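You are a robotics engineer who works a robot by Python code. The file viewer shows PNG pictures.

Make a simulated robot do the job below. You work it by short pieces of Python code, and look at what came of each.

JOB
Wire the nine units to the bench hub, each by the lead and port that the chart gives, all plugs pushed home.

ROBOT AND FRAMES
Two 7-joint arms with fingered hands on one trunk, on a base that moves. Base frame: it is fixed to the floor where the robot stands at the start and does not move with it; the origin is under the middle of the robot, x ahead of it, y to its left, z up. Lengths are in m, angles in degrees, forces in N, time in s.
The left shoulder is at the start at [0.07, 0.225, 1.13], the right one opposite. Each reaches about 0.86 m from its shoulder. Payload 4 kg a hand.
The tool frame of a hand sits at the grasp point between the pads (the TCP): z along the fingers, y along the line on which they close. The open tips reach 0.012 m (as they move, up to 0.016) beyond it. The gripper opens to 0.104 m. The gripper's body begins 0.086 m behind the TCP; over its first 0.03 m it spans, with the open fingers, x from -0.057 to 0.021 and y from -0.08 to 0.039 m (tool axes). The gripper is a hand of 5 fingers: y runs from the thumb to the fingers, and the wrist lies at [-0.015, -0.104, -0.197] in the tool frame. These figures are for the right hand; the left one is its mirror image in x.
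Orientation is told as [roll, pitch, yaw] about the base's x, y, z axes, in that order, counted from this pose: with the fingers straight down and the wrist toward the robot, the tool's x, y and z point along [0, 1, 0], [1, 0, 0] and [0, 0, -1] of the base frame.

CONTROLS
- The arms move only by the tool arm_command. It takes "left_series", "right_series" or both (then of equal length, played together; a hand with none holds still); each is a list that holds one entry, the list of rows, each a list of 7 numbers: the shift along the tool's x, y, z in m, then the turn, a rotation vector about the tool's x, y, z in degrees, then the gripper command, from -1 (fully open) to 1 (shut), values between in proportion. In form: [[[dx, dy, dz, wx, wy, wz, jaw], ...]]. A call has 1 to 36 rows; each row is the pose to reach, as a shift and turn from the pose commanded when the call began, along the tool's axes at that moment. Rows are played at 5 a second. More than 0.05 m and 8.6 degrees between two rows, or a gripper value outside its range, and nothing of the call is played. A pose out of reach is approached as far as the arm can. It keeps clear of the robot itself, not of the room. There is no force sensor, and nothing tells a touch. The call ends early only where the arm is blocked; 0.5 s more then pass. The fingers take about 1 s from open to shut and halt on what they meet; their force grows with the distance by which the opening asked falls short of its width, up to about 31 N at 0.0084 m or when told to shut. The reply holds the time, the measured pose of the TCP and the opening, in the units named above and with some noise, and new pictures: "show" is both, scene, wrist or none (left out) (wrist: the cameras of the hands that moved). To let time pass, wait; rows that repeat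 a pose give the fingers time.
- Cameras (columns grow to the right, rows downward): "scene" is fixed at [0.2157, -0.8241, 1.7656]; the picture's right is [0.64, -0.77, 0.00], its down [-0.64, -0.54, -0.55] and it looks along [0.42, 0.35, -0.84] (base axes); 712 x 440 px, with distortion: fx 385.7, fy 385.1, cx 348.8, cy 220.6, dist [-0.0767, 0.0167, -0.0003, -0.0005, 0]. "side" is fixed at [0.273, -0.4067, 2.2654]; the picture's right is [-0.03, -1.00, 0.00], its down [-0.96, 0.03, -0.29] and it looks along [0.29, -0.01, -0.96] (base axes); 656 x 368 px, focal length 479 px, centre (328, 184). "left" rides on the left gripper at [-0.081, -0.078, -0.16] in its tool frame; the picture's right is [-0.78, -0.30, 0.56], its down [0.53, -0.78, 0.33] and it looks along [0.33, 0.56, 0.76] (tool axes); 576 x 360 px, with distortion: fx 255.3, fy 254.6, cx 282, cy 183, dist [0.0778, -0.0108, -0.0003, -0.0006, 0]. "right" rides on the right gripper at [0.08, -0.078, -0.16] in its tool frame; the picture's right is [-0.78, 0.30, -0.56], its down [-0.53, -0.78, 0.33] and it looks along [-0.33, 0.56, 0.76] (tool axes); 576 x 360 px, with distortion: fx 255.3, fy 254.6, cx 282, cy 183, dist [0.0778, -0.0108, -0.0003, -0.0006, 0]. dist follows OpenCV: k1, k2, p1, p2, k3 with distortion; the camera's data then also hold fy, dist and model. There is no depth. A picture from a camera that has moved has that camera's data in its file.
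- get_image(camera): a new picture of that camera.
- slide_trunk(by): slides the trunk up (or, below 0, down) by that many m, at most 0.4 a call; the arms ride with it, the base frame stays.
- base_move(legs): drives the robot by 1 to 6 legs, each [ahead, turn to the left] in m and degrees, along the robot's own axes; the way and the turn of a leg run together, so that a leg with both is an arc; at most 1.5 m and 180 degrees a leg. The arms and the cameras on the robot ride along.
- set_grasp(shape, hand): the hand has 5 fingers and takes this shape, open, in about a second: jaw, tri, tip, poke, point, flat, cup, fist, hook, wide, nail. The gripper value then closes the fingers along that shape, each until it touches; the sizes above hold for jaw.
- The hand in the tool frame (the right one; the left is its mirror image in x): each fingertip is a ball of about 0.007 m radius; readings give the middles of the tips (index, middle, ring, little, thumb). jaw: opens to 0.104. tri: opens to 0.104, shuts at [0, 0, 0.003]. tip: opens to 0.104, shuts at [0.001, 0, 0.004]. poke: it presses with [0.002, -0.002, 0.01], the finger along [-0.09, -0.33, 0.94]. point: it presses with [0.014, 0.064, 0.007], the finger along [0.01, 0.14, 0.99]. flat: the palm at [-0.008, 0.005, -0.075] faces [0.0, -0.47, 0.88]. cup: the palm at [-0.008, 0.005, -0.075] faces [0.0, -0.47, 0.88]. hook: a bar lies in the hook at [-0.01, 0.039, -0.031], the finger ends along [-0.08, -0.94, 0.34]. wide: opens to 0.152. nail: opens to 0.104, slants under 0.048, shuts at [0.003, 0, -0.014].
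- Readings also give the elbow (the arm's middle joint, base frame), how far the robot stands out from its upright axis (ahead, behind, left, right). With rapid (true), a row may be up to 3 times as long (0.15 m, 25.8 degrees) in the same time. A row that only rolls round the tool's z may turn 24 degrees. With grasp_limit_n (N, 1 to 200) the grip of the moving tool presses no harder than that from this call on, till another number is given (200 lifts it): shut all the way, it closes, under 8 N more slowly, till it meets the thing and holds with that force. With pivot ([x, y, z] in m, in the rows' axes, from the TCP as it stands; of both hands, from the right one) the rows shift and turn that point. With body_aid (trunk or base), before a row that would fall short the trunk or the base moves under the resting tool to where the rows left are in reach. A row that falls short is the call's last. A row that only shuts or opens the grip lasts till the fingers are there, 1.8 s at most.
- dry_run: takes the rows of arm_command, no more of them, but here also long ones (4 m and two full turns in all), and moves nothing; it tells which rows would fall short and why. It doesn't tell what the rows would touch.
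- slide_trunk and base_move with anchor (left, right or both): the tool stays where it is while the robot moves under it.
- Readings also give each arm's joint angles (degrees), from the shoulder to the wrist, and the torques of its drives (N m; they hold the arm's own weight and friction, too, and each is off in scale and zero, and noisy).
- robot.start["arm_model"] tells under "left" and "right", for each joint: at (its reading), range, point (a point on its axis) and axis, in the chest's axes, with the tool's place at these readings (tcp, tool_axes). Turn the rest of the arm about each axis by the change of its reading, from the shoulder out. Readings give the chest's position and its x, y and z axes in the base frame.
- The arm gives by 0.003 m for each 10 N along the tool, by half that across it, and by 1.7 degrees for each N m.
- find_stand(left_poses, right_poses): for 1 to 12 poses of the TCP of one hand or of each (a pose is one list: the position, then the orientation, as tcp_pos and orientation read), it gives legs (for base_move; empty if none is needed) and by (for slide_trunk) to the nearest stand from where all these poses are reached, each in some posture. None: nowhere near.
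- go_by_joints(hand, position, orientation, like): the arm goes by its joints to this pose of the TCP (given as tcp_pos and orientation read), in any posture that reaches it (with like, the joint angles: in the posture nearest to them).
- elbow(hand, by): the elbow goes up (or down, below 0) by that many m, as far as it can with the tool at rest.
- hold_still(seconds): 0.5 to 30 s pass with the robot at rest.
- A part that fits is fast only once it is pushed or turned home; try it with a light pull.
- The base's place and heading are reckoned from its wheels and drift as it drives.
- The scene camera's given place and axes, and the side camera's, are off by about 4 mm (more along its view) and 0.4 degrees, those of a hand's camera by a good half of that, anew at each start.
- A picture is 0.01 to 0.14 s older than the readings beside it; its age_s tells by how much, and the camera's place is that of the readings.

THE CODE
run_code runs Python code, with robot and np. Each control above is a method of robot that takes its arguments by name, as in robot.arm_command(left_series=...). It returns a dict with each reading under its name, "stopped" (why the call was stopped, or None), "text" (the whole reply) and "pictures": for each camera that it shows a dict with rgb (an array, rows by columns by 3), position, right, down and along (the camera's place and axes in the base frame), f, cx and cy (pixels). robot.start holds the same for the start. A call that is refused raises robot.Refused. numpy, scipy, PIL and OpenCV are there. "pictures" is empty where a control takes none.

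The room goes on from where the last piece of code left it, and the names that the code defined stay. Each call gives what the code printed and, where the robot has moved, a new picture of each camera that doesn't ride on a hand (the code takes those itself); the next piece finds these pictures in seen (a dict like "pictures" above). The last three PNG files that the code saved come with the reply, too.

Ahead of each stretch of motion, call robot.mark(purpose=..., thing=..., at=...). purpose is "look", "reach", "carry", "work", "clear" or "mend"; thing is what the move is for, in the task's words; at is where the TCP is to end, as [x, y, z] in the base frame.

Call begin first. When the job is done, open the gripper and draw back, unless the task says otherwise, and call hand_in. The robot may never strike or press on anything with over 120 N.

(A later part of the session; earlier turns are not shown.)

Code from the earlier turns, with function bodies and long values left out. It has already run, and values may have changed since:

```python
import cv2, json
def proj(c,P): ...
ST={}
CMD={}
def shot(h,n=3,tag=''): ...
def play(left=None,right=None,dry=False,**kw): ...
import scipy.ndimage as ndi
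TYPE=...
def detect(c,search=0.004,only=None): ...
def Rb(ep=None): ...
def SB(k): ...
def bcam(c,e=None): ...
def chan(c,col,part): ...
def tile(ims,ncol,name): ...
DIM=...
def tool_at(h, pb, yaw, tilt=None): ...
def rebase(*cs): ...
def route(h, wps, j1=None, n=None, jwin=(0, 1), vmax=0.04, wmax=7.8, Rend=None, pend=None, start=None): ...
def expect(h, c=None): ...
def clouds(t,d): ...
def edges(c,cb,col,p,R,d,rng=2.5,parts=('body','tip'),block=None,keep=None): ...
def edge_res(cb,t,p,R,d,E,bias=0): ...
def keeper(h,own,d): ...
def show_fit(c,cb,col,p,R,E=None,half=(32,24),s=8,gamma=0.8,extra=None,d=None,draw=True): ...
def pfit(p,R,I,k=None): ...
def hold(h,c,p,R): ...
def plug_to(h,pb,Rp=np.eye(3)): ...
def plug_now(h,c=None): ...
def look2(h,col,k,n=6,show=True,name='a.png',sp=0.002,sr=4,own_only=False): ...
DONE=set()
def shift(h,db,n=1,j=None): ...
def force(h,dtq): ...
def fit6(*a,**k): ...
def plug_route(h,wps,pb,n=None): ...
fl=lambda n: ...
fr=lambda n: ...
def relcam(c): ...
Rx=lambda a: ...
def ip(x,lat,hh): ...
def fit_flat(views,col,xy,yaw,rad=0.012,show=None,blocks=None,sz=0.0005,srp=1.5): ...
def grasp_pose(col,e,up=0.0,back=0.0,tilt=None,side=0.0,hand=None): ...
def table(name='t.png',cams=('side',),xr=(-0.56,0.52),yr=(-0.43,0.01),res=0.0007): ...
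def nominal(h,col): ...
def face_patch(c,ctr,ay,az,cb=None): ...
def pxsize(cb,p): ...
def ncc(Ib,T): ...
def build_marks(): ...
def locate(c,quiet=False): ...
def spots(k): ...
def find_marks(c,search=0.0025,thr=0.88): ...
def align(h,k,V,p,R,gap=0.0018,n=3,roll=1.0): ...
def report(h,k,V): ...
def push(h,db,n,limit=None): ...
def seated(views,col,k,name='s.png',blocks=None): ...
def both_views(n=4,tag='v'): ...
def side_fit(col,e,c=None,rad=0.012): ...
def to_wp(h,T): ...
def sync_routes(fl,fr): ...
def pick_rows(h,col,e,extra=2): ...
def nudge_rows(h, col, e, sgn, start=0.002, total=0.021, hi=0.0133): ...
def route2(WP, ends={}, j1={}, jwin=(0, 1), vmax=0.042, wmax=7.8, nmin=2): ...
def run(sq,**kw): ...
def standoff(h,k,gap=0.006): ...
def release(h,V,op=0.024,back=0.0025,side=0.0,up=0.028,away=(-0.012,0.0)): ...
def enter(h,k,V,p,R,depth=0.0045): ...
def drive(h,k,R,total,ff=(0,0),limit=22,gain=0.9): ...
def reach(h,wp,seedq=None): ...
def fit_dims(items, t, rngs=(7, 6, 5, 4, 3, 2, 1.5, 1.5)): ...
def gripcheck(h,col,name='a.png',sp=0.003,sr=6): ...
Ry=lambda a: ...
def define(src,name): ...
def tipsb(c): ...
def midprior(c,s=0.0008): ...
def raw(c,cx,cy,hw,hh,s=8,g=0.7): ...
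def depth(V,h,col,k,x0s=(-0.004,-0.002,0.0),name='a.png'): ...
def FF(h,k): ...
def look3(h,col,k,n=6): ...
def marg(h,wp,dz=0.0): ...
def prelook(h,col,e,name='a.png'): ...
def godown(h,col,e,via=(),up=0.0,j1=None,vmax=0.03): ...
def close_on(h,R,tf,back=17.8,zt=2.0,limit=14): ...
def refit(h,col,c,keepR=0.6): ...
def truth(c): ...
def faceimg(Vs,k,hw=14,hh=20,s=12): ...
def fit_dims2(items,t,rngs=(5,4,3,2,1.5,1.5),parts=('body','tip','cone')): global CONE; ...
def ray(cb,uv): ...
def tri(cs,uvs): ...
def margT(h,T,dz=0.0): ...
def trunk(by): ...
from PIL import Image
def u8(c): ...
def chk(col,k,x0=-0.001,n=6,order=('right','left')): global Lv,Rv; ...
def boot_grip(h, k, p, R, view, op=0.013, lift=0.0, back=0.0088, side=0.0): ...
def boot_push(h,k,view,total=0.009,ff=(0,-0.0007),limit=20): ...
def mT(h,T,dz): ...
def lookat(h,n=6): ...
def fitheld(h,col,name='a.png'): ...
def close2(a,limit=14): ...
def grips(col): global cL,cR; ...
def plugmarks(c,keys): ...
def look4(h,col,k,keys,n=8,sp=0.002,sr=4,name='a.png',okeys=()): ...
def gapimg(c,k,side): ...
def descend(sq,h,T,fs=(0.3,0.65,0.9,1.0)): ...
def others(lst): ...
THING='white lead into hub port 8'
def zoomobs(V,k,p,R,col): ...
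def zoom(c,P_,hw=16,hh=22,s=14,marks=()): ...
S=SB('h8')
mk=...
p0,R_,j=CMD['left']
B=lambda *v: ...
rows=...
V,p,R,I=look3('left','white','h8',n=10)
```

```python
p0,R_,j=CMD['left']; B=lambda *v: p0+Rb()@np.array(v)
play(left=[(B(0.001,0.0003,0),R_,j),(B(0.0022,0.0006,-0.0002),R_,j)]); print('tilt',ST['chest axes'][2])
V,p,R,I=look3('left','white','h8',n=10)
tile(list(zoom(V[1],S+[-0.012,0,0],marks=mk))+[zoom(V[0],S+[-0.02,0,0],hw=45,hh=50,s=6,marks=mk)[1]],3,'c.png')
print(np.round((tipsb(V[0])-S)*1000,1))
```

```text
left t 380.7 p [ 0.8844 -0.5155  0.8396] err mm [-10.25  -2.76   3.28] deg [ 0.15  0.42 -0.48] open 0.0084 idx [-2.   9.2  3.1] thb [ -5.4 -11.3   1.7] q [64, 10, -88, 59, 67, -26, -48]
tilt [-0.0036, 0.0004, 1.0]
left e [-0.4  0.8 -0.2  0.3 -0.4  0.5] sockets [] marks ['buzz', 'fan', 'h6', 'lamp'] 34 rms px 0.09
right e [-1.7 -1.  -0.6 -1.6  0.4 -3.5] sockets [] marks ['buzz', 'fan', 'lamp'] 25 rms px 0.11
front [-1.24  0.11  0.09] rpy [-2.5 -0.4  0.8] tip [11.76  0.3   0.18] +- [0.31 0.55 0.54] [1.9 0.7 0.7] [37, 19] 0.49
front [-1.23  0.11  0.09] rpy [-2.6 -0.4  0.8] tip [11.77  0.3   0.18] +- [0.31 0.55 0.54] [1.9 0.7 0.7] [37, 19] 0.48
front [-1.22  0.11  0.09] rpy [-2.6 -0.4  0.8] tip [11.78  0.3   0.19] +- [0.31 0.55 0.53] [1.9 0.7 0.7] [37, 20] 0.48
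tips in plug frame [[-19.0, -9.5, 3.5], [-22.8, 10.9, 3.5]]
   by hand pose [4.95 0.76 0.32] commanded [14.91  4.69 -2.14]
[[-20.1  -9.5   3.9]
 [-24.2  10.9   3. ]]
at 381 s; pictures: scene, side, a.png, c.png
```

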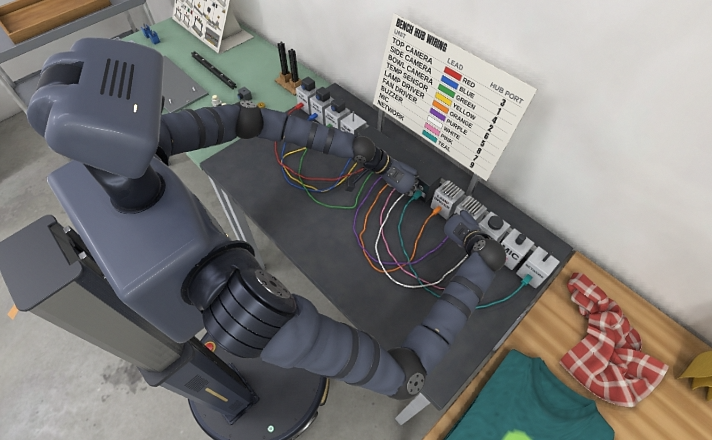

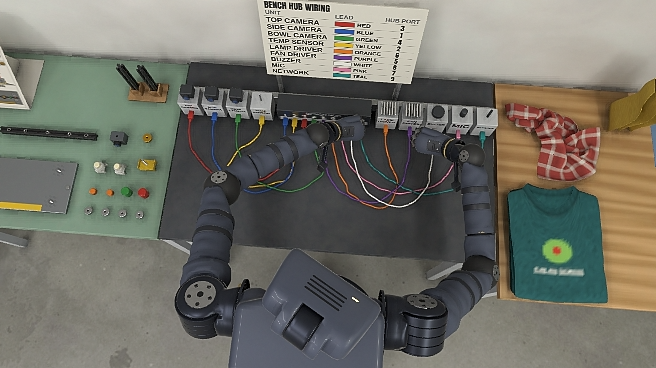

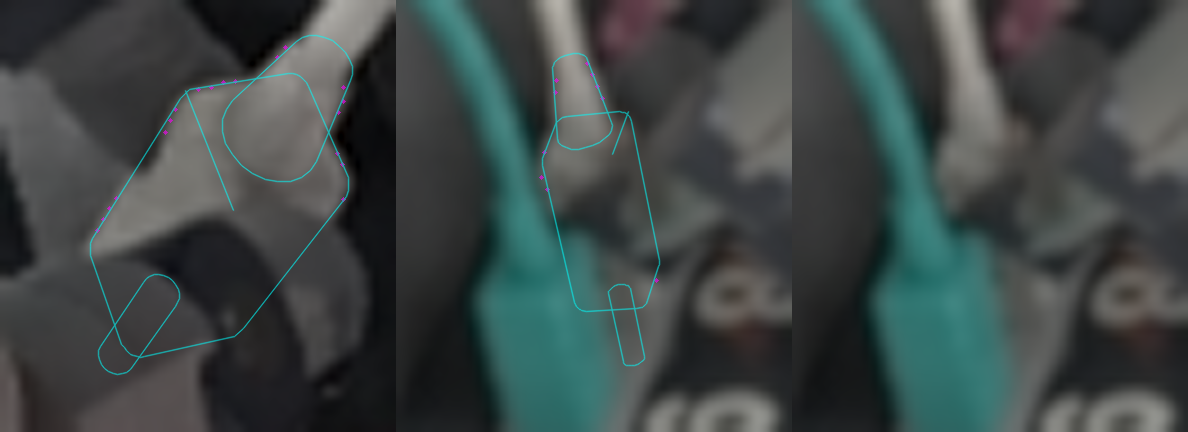

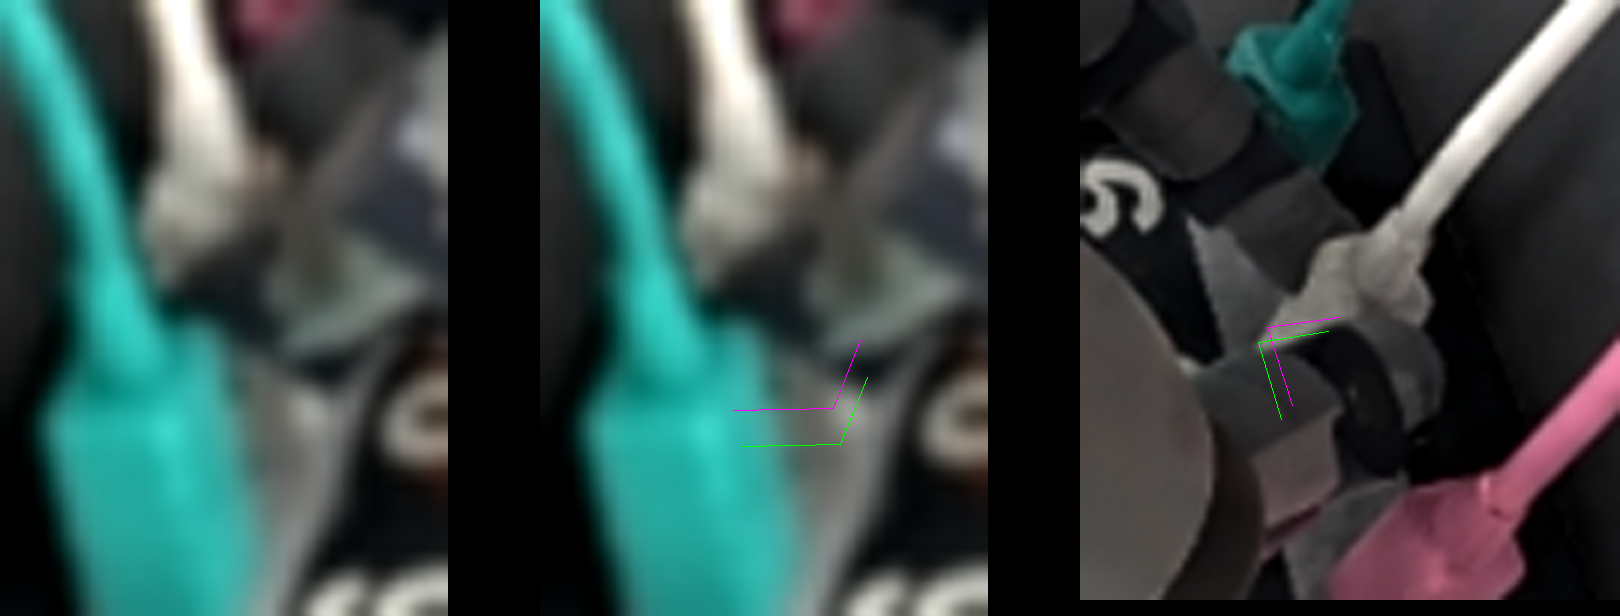

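```python
release('left',V,op=0.016,back=0.003,side=0.0,up=0.03,away=(-0.012,0))
DONE.add('h8')
Lv,Rv=both_views(10); seated([Lv,Rv],'white','h8')
others((('teal','h9'),('pink','h7'),('orange','h6'),('purple','h5'),('orange','lamp'),('purple','fan'),('white','buzz')))
tile([gapimg(Lv,'h9',1),gapimg(Lv,'h8',1),gapimg(Lv,'h7',1),gapimg(Rv,'h9',-1),gapimg(Rv,'h8',-1),gapimg(Rv,'h7',-1),gapimg(Rv,'h6',-1),gapimg(Rv,'h5',-1),gapimg(Rv,'h4',-1)],3,'c.png')
Image.fromarray(np.vstack([u8(Lv),u8(Rv)])).resize((1152,1440),Image.LANCZOS).save('b.png')
```

```text
left t 382.2 p [ 0.8818 -0.5155  0.8384] err mm [ 0.43 -0.63 -0.52] deg [0.31 0.   0.02] open 0.017 idx [-1.1 10.8  2.8] thb [ -4.5 -15.2   3.2] q [64, 11, -87, 62, 61, -26, -42]
left t 383.4 p [ 0.8706 -0.5145  0.8687] err mm [ 1.14 -1.05 -0.22] deg [ 0.21  0.01 -0.08] open 0.0181 idx [ 0.6 14.9  4. ] thb [ -0.9 -16.5   3.4] q [66, 14, -88, 70, 57, -30, -35]
left e [-1.5  0.4  0.9 -0.1  0.2 -0.5] sockets [] marks ['fan', 'h6', 'lamp'] 29 rms px 0.08
right e [-1.6 -0.5  0.2 -0.7  0.6 -4.6] sockets [] marks ['buzz', 'fan', 'lamp'] 27 rms px 0.16
front [-0.7   0.55  0.43] rpy [ 0.3 -0.2  0.2] tip [12.3   0.59  0.48] +- [0.26 0.18 0.22] [0.8 0.3 0.3] [83, 59] 0.46
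h9 front [-0.41  0.16  0.02] rpy [-0.6  0.5  1. ] tip [11.89  0.38 -0.1 ] +- [0.24 0.31 0.23] [1.  0.4 0.5] [95, 74] 0.32
h7 front [-1.3   0.43  0.61] rpy [0.3 0.2 0.3] tip [11.7   0.51  0.56] +- [0.49 0.25 0.41] [1.  0.6 0.4] [94, 31] 0.22
h6 front [-1.81  0.07  0.35] rpy [-0.8 -0.6  2.4] tip [6.98 0.43 0.45] +- [0.3  0.1  0.22] [0.5 0.4 0.1] [106, 41] 0.53
h5 front [-1.35  0.26  1.03] rpy [ 0.7 -1.8  0.4] tip [7.45 0.32 1.3 ] +- [0.96 0.98 0.53] [1.4 1.  1.9] [0, 50] 0.42
lamp front [-0.65  0.18  0.29] rpy [ 0.   1.5 -0.8] tip [8.14 0.06 0.05] +- [0.19 0.21 0.17] [1.1 0.2 0.4] [77, 73] 0.51
fan front [-0.86  0.07 -0.07] rpy [-1.1 -1.4 -0.5] tip [7.94 0.   0.15] +- [0.31 0.3  0.25] [1.4 0.4 0.5] [77, 79] 0.4
buzz front [-0.68  0.2   0.23] rpy [ 2.6 -0.6 -1.3] tip [12.31 -0.11  0.37] +- [0.32 0.13 0.25] [0.6 0.4 0.2] [66, 85] 0.51
at 383 s; pictures: scene, side, s.png, c.png, b.png
```

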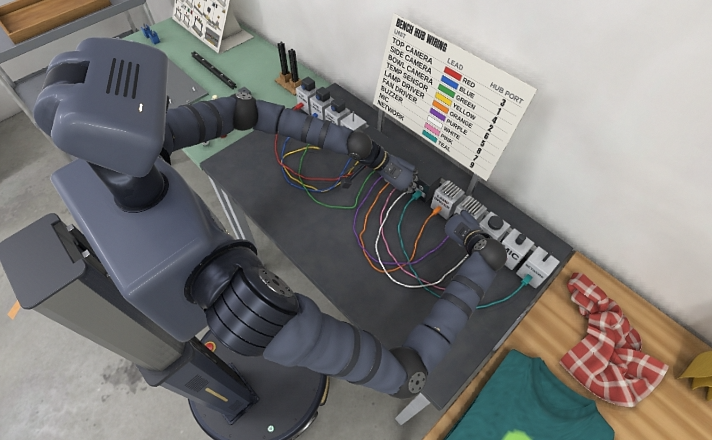

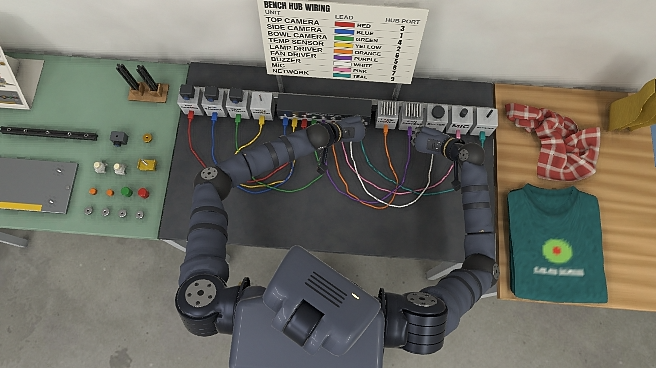

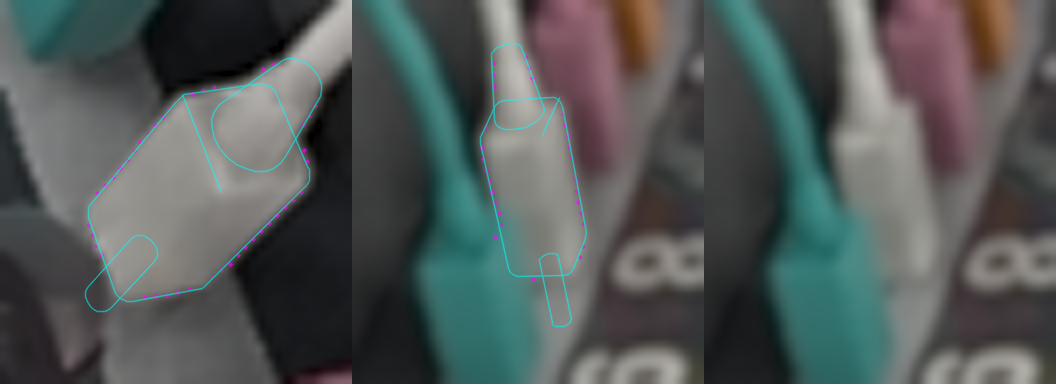

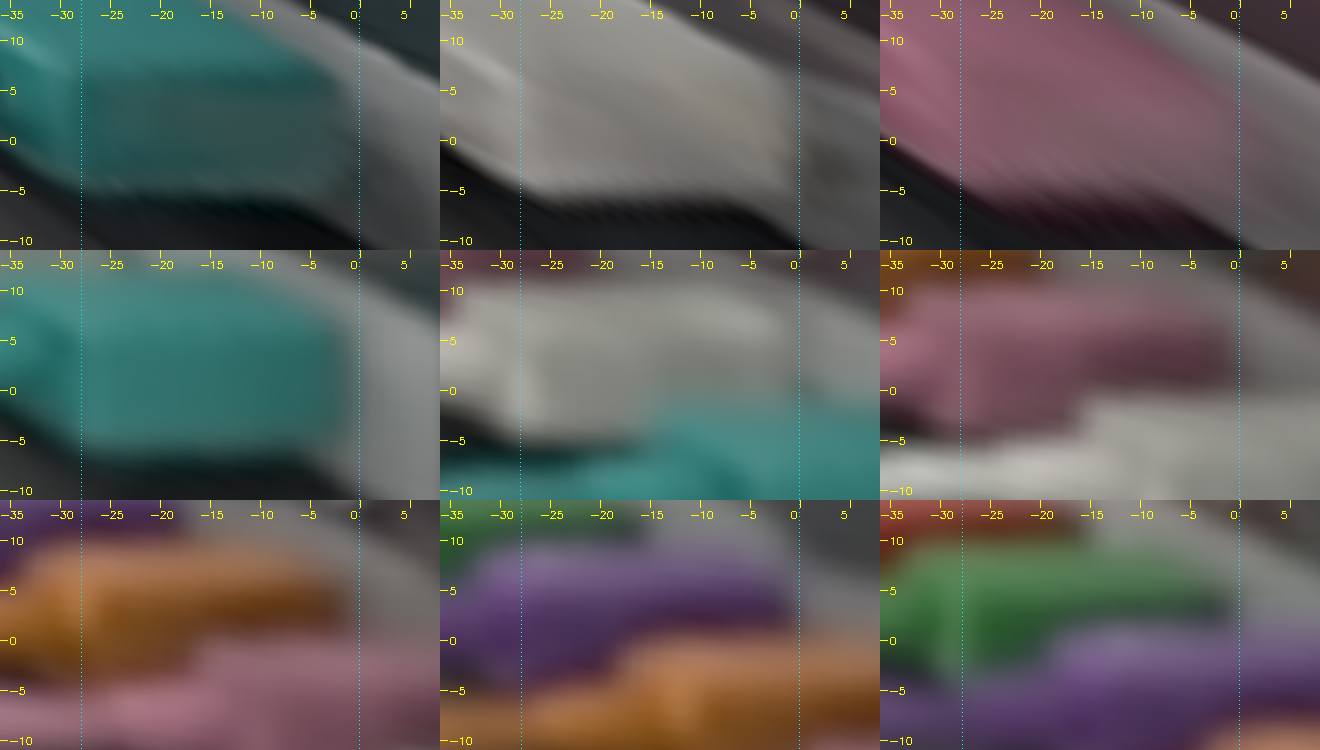

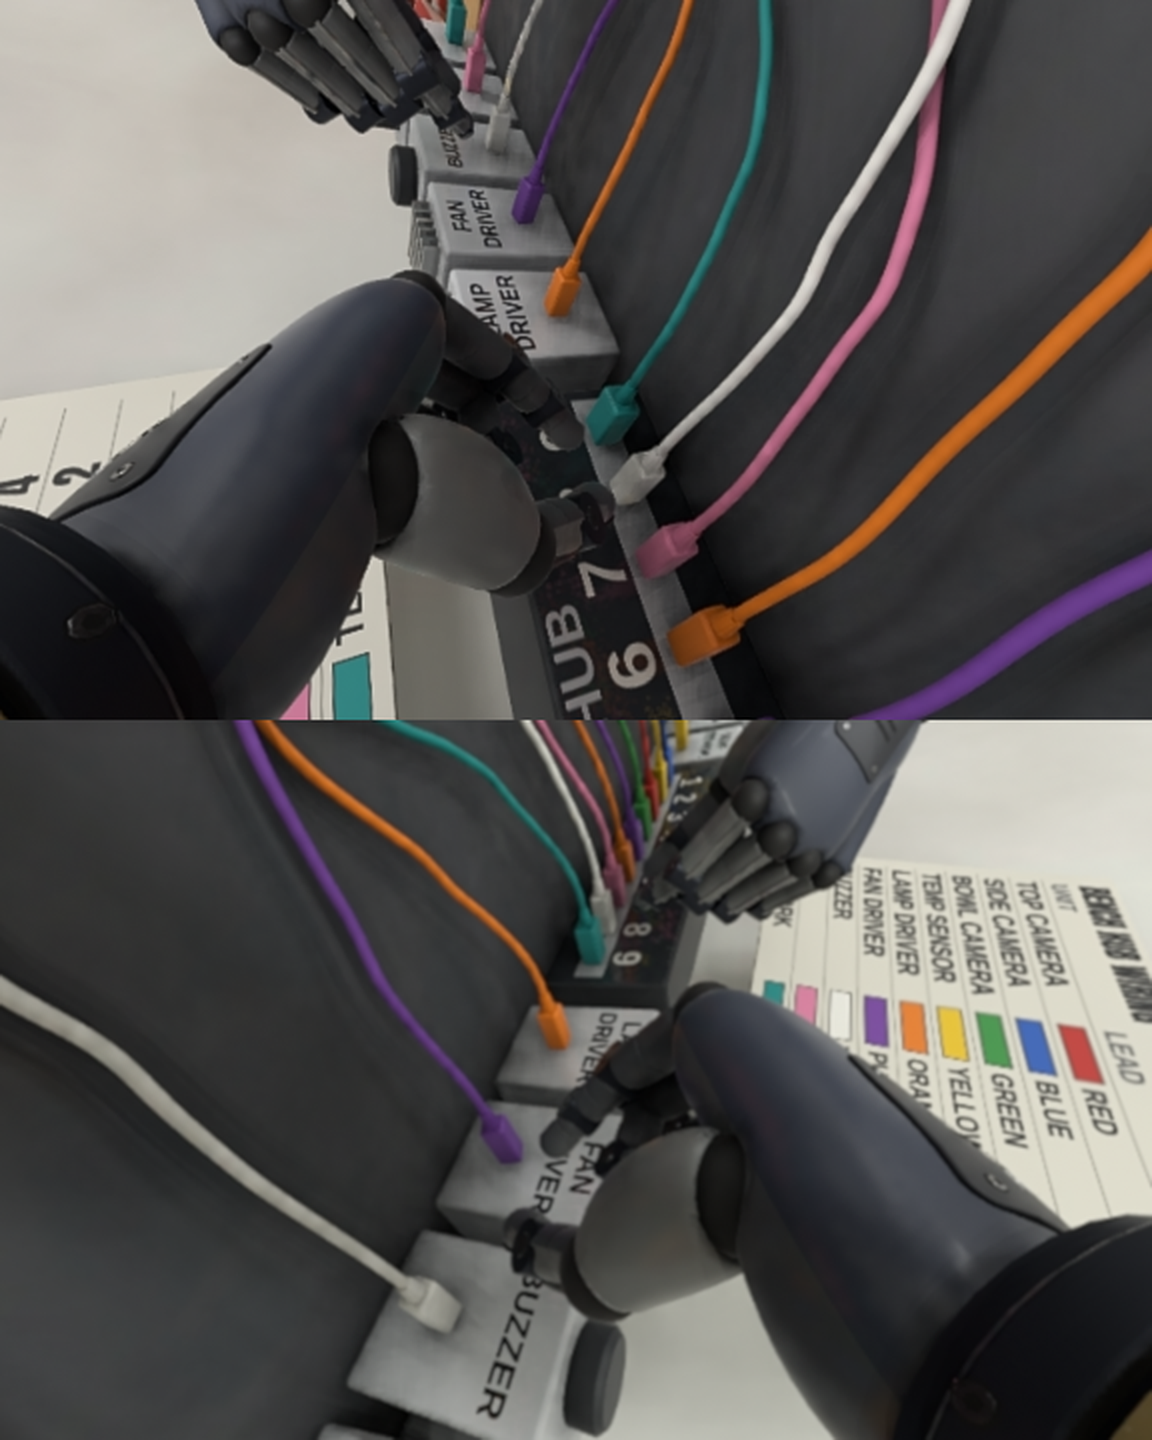

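```python
THING='orange lead in hub port 6'
p,R,I=fit6([Lv,Rv],'orange',SB('h6')-[0.0012,0,0],np.eye(3),sp=[0.003,0.0005,0.0005],sr=[1.5,2,2])
robot.mark(purpose='reach',thing=THING,at=tool_at('left',SB('h6')+[-0.037,0,0],0)[0].tolist())
tg=boot_grip('left','h6',p+[0,0,0.0008],R,Lv,op=0.013,back=0.0068); print(np.round((tg-SB('h6'))*1000,1))
V,p,R,I=chk('orange','h6',x0=-0.0015,order=('left','right'))
```

```text
left t 385.9 p [ 0.8734 -0.4534  0.8325] err mm [-0.13  0.05 -2.07] deg [ 0.04 -0.01 -0.04] open 0.0116 idx [-1.3 13.8  3.3] thb [ -0.1 -15.1   3.2] q [63, 21, -89, 73, 61, -25, -42]
[-36.3  -1.3   0.5]
left e [-0.6 -0.7 -0.2 -0.2 -0.  -0.5] sockets [] marks ['buzz', 'fan', 'h5', 'lamp'] 32 rms px 0.14
right e [-1.6 -0.6  0.1 -0.7  0.7 -3.2] sockets [] marks ['buzz', 'fan', 'h6', 'lamp'] 27 rms px 0.16
front [-2.18  0.11  0.36] rpy [ 0.6 -0.5  3.2] tip [6.61 0.61 0.44] +- [0.45 0.47 0.39] [1.8 0.9 0.9] [38, 26] 0.46
tips [[-36.3, -15.8, -1.5], [-36.4, 13.1, -0.7]]
at 386 s; pictures: scene, side, a.png
```

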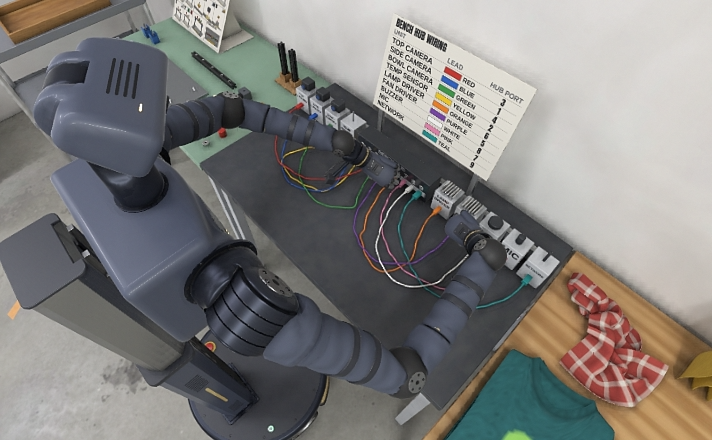

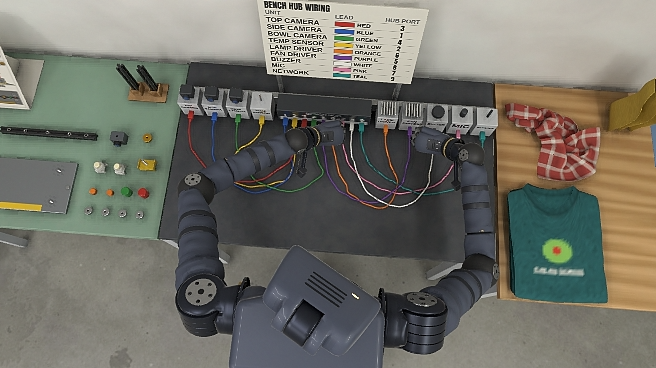

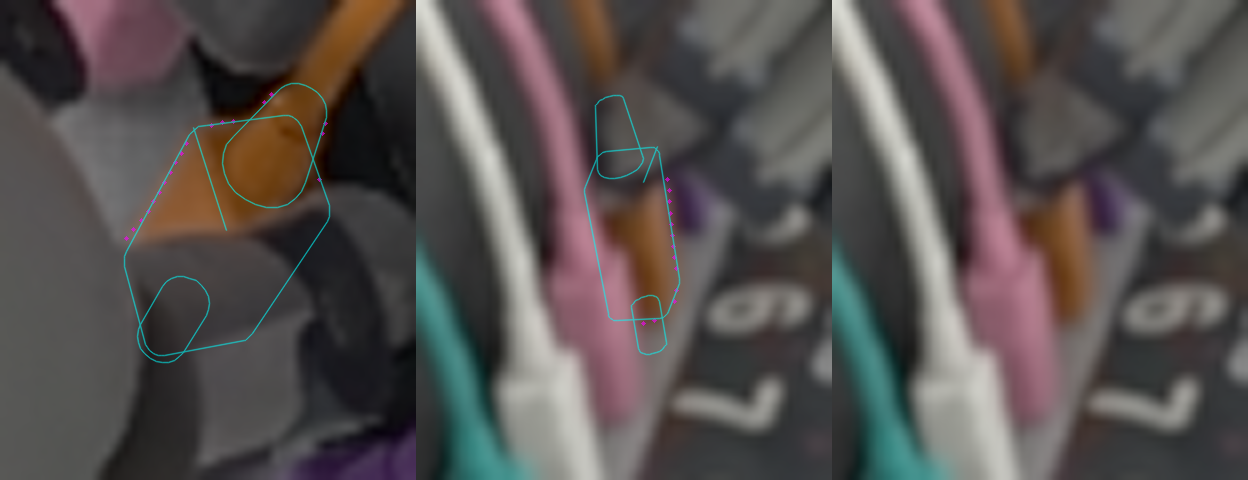

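```python
robot.mark(purpose='work',thing=THING,at=tool_at('left',SB('h6')+[-0.034,0,0],0)[0].tolist())
boot_push('left','h6',Lv,total=0.0095,ff=(0.0016,-0.0006))
V,p,R,I=chk('orange','h6',x0=-0.001,order=('left','right'))
```

```text
left t 387.4 p [ 0.8755 -0.4528  0.8347] err mm [ 0.39 -0.53  1.12] deg [-0.01 -0.    0.04] open 0.0067 idx [-3.1  8.2  3.4] thb [-1.5 -6.6  1.6] q [63, 22, -88, 73, 61, -25, -42]
left t 388.5 p [ 0.876  -0.4532  0.8334] err mm [-8.24 -1.45  0.72] deg [ 0.12  0.39 -0.15] open 0.0067 idx [-2.1  8.1  2.2] thb [-1.5 -6.6  1.6] q [64, 21, -89, 71, 64, -25, -44]
tilt [-0.0016, 0.0002, 1.0]
left e [ 0.7 -0.7 -0.8  0.2  0.5 -1.7] sockets [] marks ['buzz', 'fan', 'h5', 'lamp'] 42 rms px 0.13
right e [-1.   0.6  1.3 -1.7  0.4 -2.7] sockets [] marks ['buzz', 'fan', 'h6', 'lamp'] 26 rms px 0.15
front [-1.88 -0.71  0.46] rpy [ 0.4 -1.1  2.4] tip [ 6.91 -0.34  0.63] +- [0.42 0.73 0.43] [1.8 1.  1.3] [15, 26] 0.51
tips [[-36.4, -10.0, -1.0], [-36.7, 4.7, -0.1]]
at 388 s; pictures: scene, side, a.png
```

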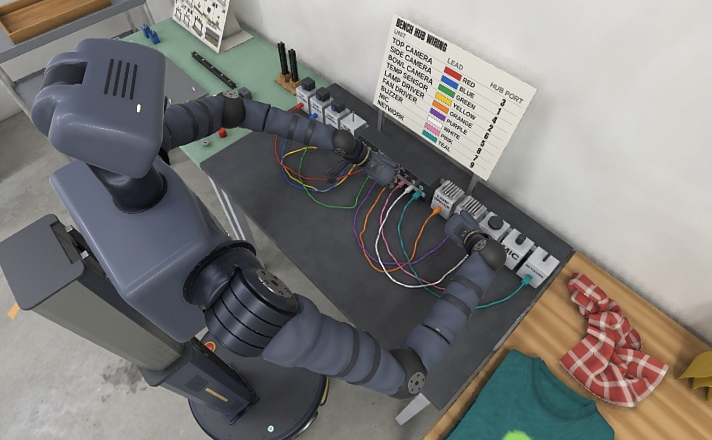

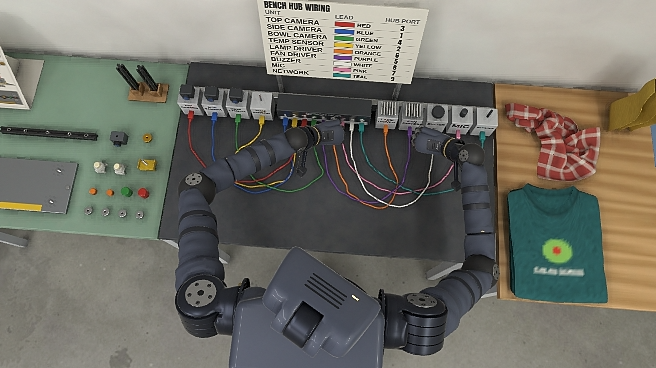

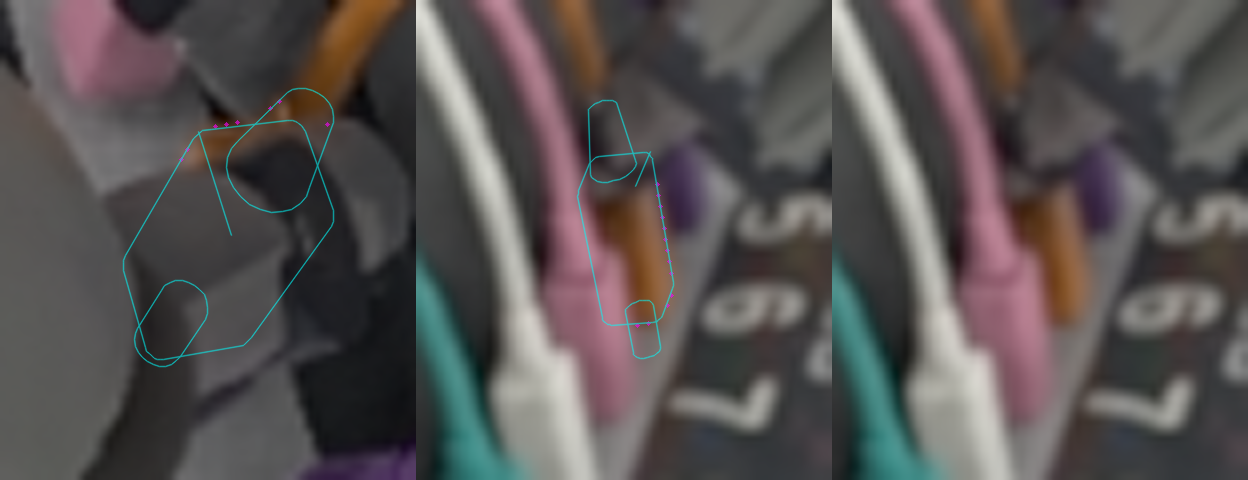

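```python
def frontx(c,k,col,side=-1,zr=(0.0015,0.0045)):
    # where the plug's colour ends along x on the side face that looks at the camera
    d=DIM[TYPE[k]]; cb=bcam(c); xs=np.arange(-0.007,0.004,0.0001); out=[]
    for z in np.linspace(*zr,5):
        uv=proj(cb,SB(k)+np.stack([xs,np.full_like(xs,side*(d[1]/2-0.0004)),np.full_like(xs,z)],1))
        out.append(ndi.map_coordinates(chan(c,col,'body'),[uv[:,1],uv[:,0]],order=3,prefilter=False))
    pr=np.mean(out,0); a,b=pr[:15].mean(),pr[-12:].mean(); f=(pr-b)/(a-b)
    return round(float((xs[0]+f.sum()*0.0001)*1000),2)
HUBC={'h1':'blue','h2':'yellow','h3':'red','h4':'green','h5':'purple','h6':'orange','h7':'pink','h8':'white','h9':'teal'}
print('before',{k:frontx(Rv,k,HUBC[k]) for k in('h9','h7','h6')})
p0,R_,j=CMD['left']; B=lambda *v: p0+Rb()@np.array(v)
play(left=[(B(-0.001,0.0012,0.0002),R_,j),(B(0.001,0.0024,0.0003),R_,j),(B(0.003,0.003,0.0003),R_,j)],grasp_limit_n=22); print('tilt',ST['chest axes'][2])
V,p,R,I=chk('orange','h6',x0=-0.001,order=('left','right'),n=10)
print('after',{k:frontx(Rv,k,HUBC[k]) for k in('h9','h7','h6')})
```

```text
before {'h9': -1.76, 'h7': -1.47, 'h6': -1.61}
left t 389.2 p [ 0.8769 -0.4525  0.833 ] err mm [-10.67  -3.37   0.02] deg [ 0.13  0.49 -0.35] open 0.0059 idx [-2.1  8.1  2.2] thb [-2. -7.  2.] q [64, 21, -89, 71, 65, -25, -45]
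tilt [-0.0022, 0.0003, 1.0]
left e [-0.9 -1.  -0.6 -0.8  0.2 -0.4] sockets [] marks ['h5', 'lamp'] 12 rms px 0.08
right e [-1.1  0.5  1.3 -1.7  0.2 -2.3] sockets [] marks ['buzz', 'fan', 'h6', 'lamp'] 25 rms px 0.14
front [-1.29 -0.41  0.57] rpy [ 0.3 -1.2 -0.5] tip [ 7.51 -0.49  0.76] +- [0.41 0.68 0.45] [1.8 1.  1.2] [14, 27] 0.19
tips [[-35.7, -7.9, -0.4], [-36.1, 7.1, -0.2]]
after {'h9': -1.9, 'h7': -1.7, 'h6': -1.77}
at 389 s; pictures: scene, side, a.png
```

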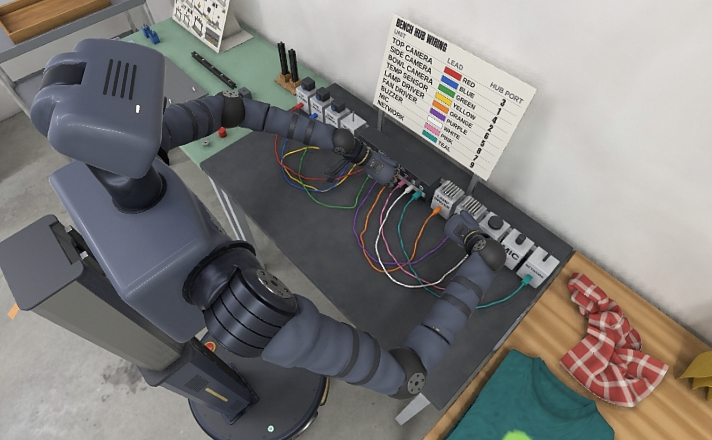

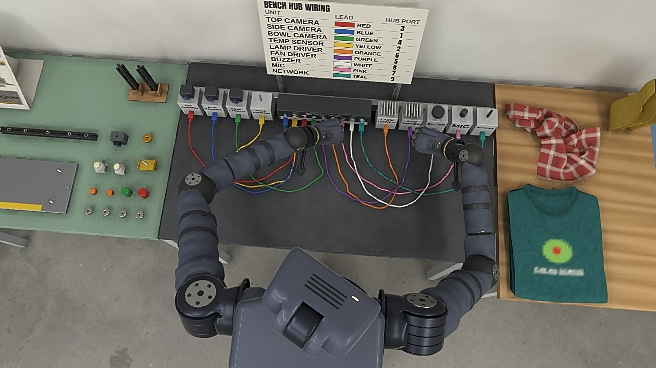

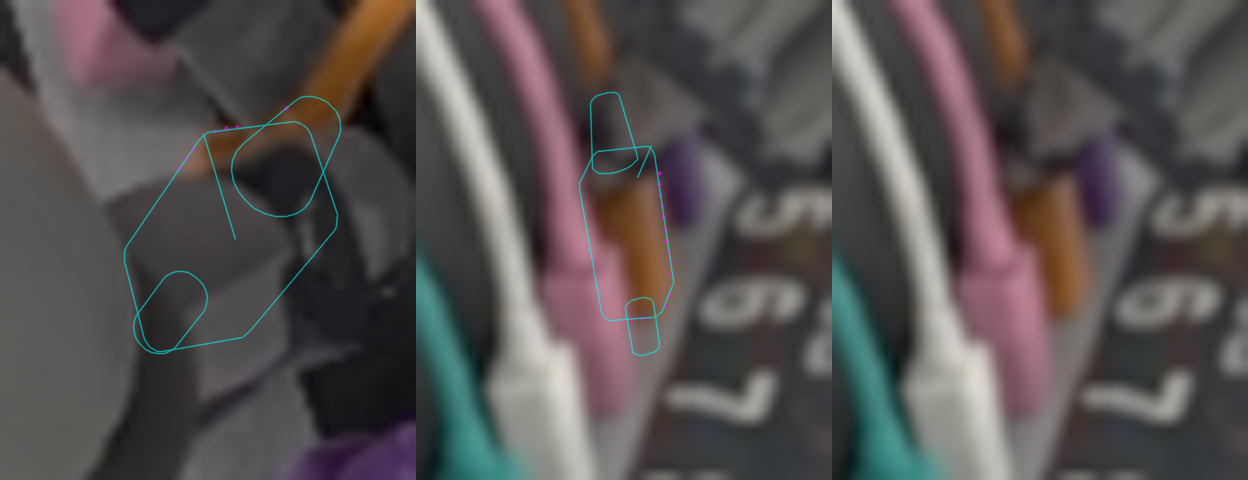

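```python
release('left',V,op=0.012,back=0.0012,side=0.0,up=0.032,away=(-0.012,0))
Lv,Rv=both_views(12); seated([Lv,Rv],'orange','h6')
others((('teal','h9'),('white','h8'),('pink','h7'),('purple','h5'),('green','h4')))
print('R view',{k:frontx(Rv,k,HUBC[k]) for k in HUBC if k!='h8'})
tile([gapimg(Rv,k,-1) for k in ('h9','h8','h7','h6','h5','h4','h3','h2','h1')],3,'c.png')
Image.fromarray(np.vstack([u8(Lv),u8(Rv)])).resize((1152,1440),Image.LANCZOS).save('b.png')
```

```text
left t 390.9 p [ 0.8746 -0.4514  0.836 ] err mm [-1.14 -0.07  2.  ] deg [-0.12 -0.09  0.04] open 0.0114 idx [-0.3 13.6  3.9] thb [  0.5 -14.1   3.2] q [64, 22, -88, 73, 61, -26, -42]
left t 392.2 p [ 0.8641 -0.4508  0.8669] err mm [ 0.27 -0.89  0.9 ] deg [-0.12 -0.09  0.04] open 0.0113 idx [-0.3 13.6  3.9] thb [  0.5 -14.1   3.2] q [66, 24, -88, 80, 57, -29, -36]
left e [-0.9  0.1 -1.   0.7  0.5  0.1] sockets [] marks ['buzz', 'fan', 'h4', 'h5', 'lamp'] 41 rms px 0.11
right e [-1.6  0.7 -0.  -0.8  0.7 -3.9] sockets [] marks ['buzz', 'fan', 'h6', 'lamp'] 27 rms px 0.17
front [-1.48 -0.02  0.41] rpy [-0.2  0.4  1.4] tip [7.31 0.2  0.34] +- [0.27 0.24 0.26] [1.1 0.4 0.4] [58, 49] 0.48
h9 front [-0.62 -0.17  0.05] rpy [-1.   0.7  0. ] tip [11.67 -0.16 -0.09] +- [0.23 0.34 0.21] [0.8 0.3 0.5] [82, 73] 0.35
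h8 front [-0.95  0.34  0.46] rpy [-2.  -0.   0.1] tip [12.05  0.37  0.46] +- [0.26 0.27 0.21] [1.1 0.3 0.4] [70, 58] 0.48
h7 front [-1.21  0.17  0.44] rpy [-0.3  0.3  0.3] tip [11.79  0.24  0.38] +- [0.39 0.39 0.39] [1.4 0.6 0.6] [63, 39] 0.28
h5 front [-2.03  0.2   0.73] rpy [ 0.1 -0.5  0.9] tip [6.77 0.34 0.8 ] +- [0.5  0.33 0.39] [1.2 0.7 0.6] [81, 46] 0.37
h4 front [-1.26 -0.08  0.22] rpy [ 0.9  0.7 -1.1] tip [ 8.44 -0.27  0.1 ] +- [0.45 0.23 0.34] [0.9 0.5 0.4] [113, 35] 0.37
R view {'h1': -1.01, 'h2': -2.22, 'h3': -5.18, 'h4': -1.9, 'h5': -1.8, 'h6': -1.8, 'h7': -1.49, 'h9': -1.75}
at 392 s; pictures: scene, side, s.png, c.png, b.png
```

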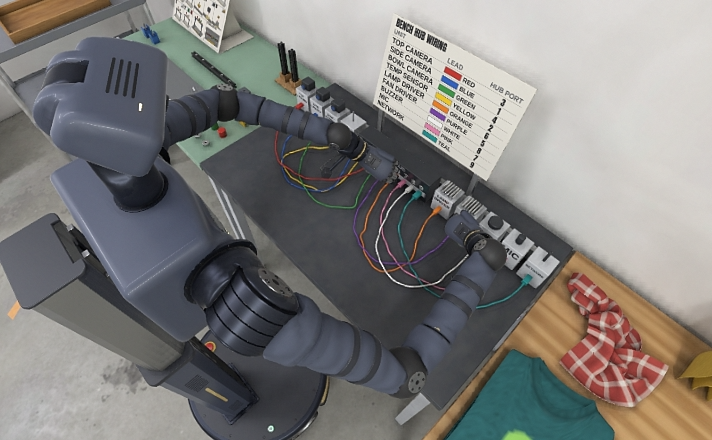

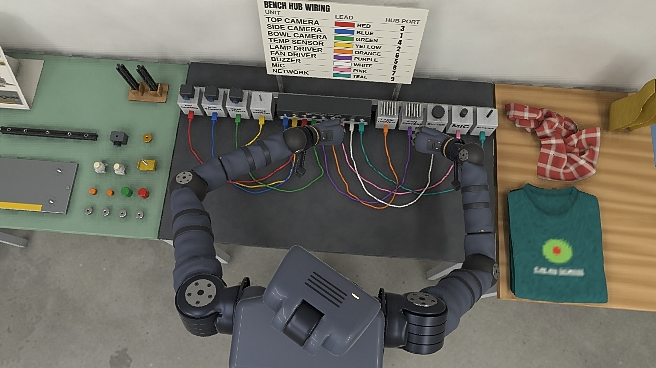

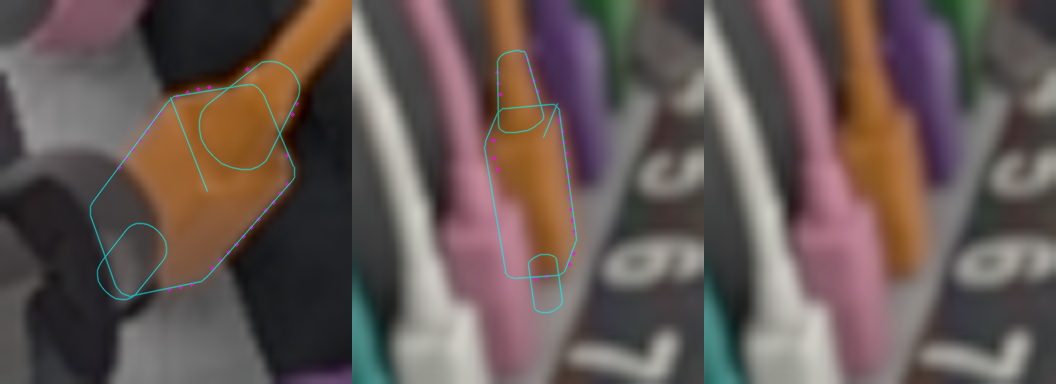

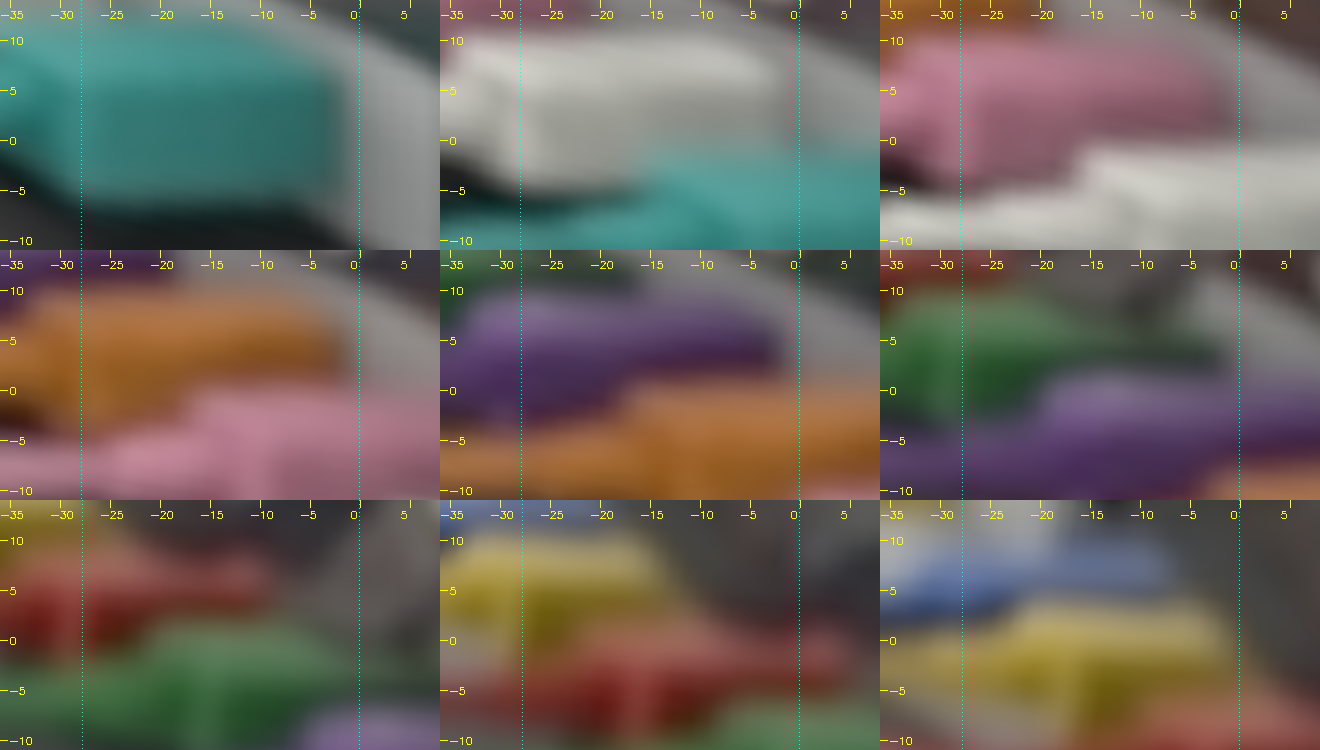

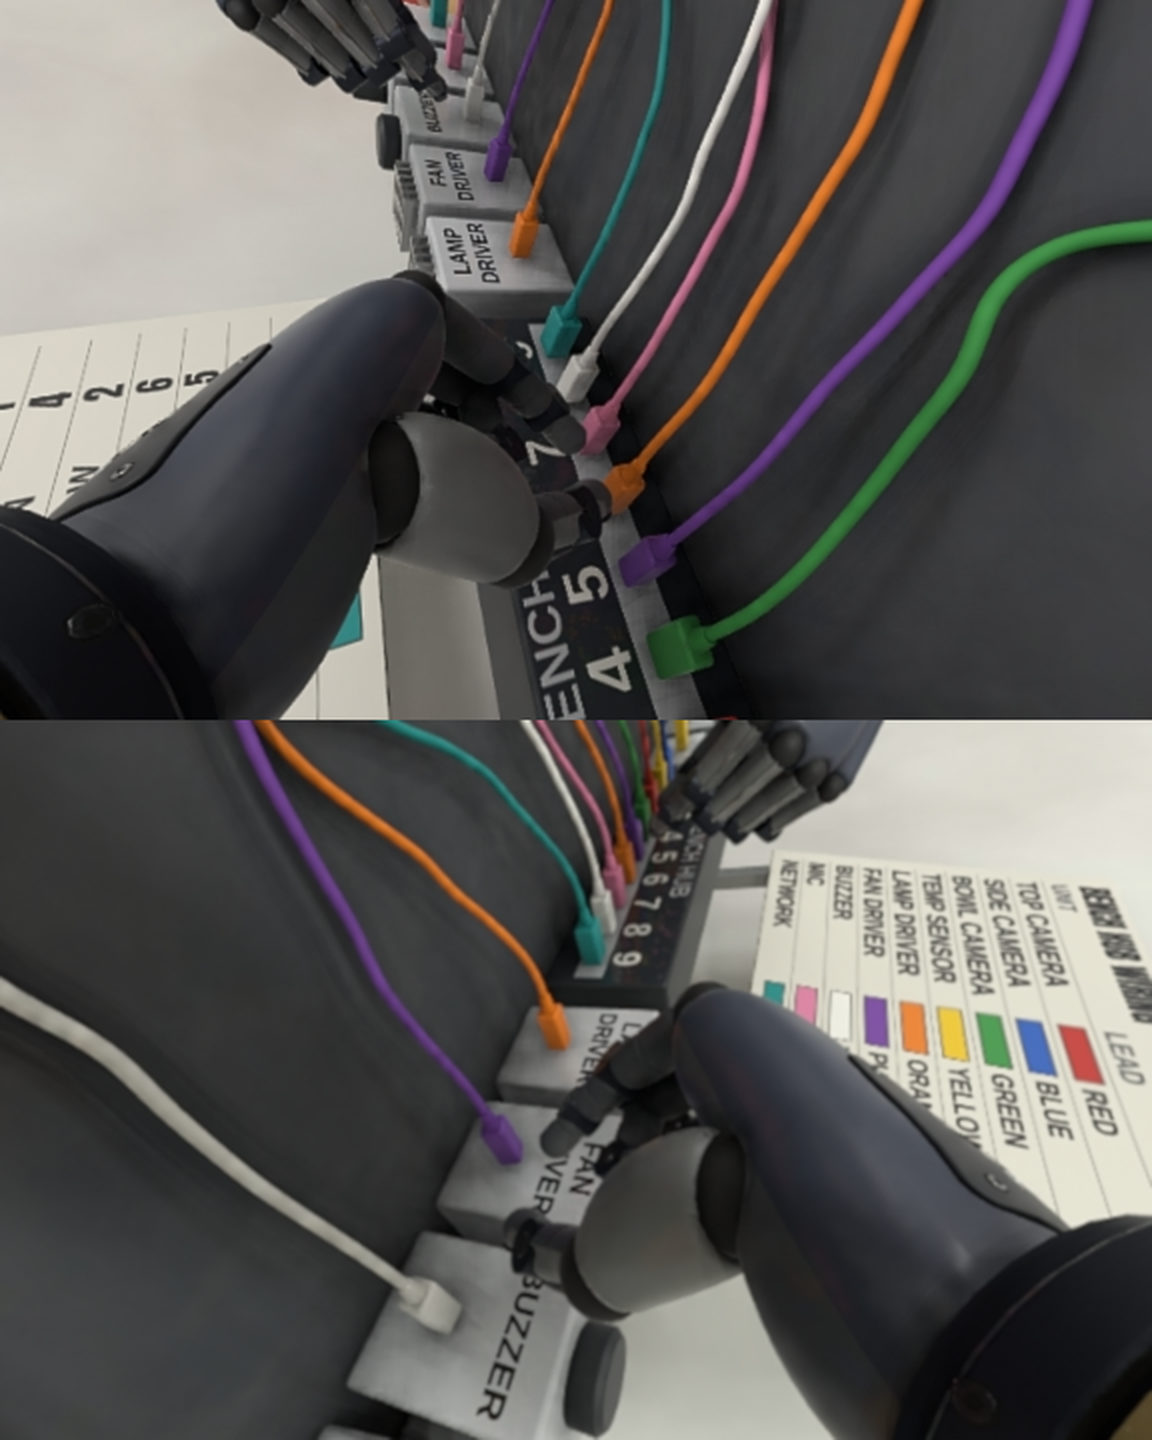

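```python
THING='the wired bench hub and units'
rebase(Lv)
sq=route('left',[(-0.075,0.02,0.075,0),(-0.14,0.20,0.125,0),(-0.16,0.33,0.13,0)],j1=-1.0,jwin=(0.25,0.9))
robot.mark(purpose='clear',thing=THING,at=sq[-1][0].tolist())
print(run({'left':sq}))
Lv,Rv=both_views(14)
UC={'top':'red','side':'blue','bowl':'green','temp':'yellow','lamp':'orange','fan':'purple','buzz':'white','mic':'pink','net':'teal'}
print('R view',{k:frontx(Rv,k,HUBC[k]) for k in HUBC if k!='h8'},{k:frontx(Rv,k,UC[k]) for k in('temp','bowl','side','top')})
others([(HUBC[k],k) for k in HUBC]+[(UC[k],k) for k in ('temp','bowl','side','top')])
tile([gapimg(Rv,k,-1) for k in ('h5','h4','h3','h2','h1','temp','bowl','side','top')],3,'c.png')
Image.fromarray(np.vstack([u8(Lv),u8(Rv)])).resize((1152,1440),Image.LANCZOS).save('b.png')
```

```text
DRY 12 every row is in reach
left fingertips at the last pose, as now bent (base frame): [[0.795, -0.092, 0.962], [0.771, -0.072, 1.006], [0.778, -0.07, 1.024], [0.783, -0.07, 1.036], [0.798, -0.065, 0.963]]
left t 395.0 p [ 0.7958 -0.0776  0.9659] err mm [1.32 1.46 1.91] deg [ 0.1  -0.01 -0.19] open 0.0946 idx [ 0.2 54.7  4.2] thb [ -0.9 -60.2   1.2] q [62, 83, -78, 103, 126, -35, -110]
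True
left e [-0.5  0.   0.5  1.   0.3 -1. ] sockets [] marks ['bowl', 'h1', 'h3', 'side', 'temp'] 46 rms px 0.1
right e [-1.7  0.6 -0.  -0.8  0.7 -3.4] sockets [] marks ['buzz', 'fan', 'h6', 'lamp'] 28 rms px 0.17
code259:7: RuntimeWarning: invalid value encountered in divide
  pr=np.mean(out,0); a,b=pr[:15].mean(),pr[-12:].mean(); f=(pr-b)/(a-b)
R view {'h1': -10.2, 'h2': -2.48, 'h3': -2.64, 'h4': -2.87, 'h5': -2.05, 'h6': -2.03, 'h7': -1.72, 'h9': -1.89} {'temp': -1.78, 'bowl': 2.27, 'side': nan, 'top': nan}
h1 front [-1.86  0.47  0.64] rpy [0.8 0.7 1. ] tip [7.83 0.64 0.52] +- [0.56 0.69 0.37] [1.2 0.6 1.3] [43, 35] 0.58
h2 front [-1.13  0.71  0.13] rpy [ 1.1  3.5 -1. ] tip [ 8.55  0.55 -0.46] +- [0.37 0.58 0.28] [1.  0.4 1.1] [43, 53] 0.6
h3 front [-1.14  0.41  0.26] rpy [0.  0.2 0.1] tip [8.56 0.43 0.22] +- [0.44 0.69 0.32] [1.2 0.5 1.3] [35, 43] 0.51
h4 front [-2.27  0.91  0.71] rpy [ 0.  -0.5  0. ] tip [7.43 0.91 0.78] +- [0.53 0.69 0.34] [1.  0.6 1.3] [36, 49] 0.56
h5 front [-2.24  1.17  0.74] rpy [-0.1 -0.9  1.9] tip [6.56 1.47 0.88] +- [0.5  0.68 0.34] [1.3 0.6 1.3] [34, 51] 0.6
h6 front [-1.29  0.14  0.47] rpy [0.1 0.3 0.4] tip [7.51 0.21 0.42] +- [0.32 0.58 0.27] [1.3 0.4 1.1] [39, 49] 0.53
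h7 front [-1.05  0.35  0.45] rpy [-0.   0.3  0. ] tip [11.95  0.36  0.38] +- [0.49 0.86 0.41] [1.4 0.7 1.5] [24, 39] 0.28
h8 front [0.13 0.98 0.11] rpy [-0.8  0.7  1.1] tip [13.13  1.23 -0.06] +- [0.49 0.73 0.32] [1.2 0.5 1.1] [26, 56] 0.58
h9 front [-0.7  -0.2  -0.02] rpy [-0.3  0.4 -0.4] tip [11.6  -0.29 -0.1 ] +- [0.38 0.72 0.35] [1.  0.6 1.2] [29, 74] 0.34
temp front [-1.18 -0.57  0.23] rpy [-0.9  1.7 -2.6] tip [ 8.51 -1.01 -0.06] +- [0.31 0.51 0.34] [1.  0.8 1.1] [46, 34] 0.66
bowl front [ 0.1  -0.68 -0.78] rpy [ 0.1  2.1 -1.7] tip [ 9.79 -0.97 -1.14] +- [0.76 0.56 0.59] [1.4 1.  1. ] [55, 0] 0.51
side front [ 0.54 -1.14 -0.92] rpy [-2.5  2.2 -2.1] tip [10.23 -1.5  -1.29] +- [0.77 0.25 0.51] [1.  0.7 0.4] [60, 0] 0.63
top front [0.72 0.36 0.05] rpy [-0.1 -0.   1.6] tip [10.42  0.63  0.05] +- [1.01 0.66 1.07] [1.5 2.  1.3] [10, 0] 0.26
at 410 s; pictures: scene, side, c.png, b.png
```

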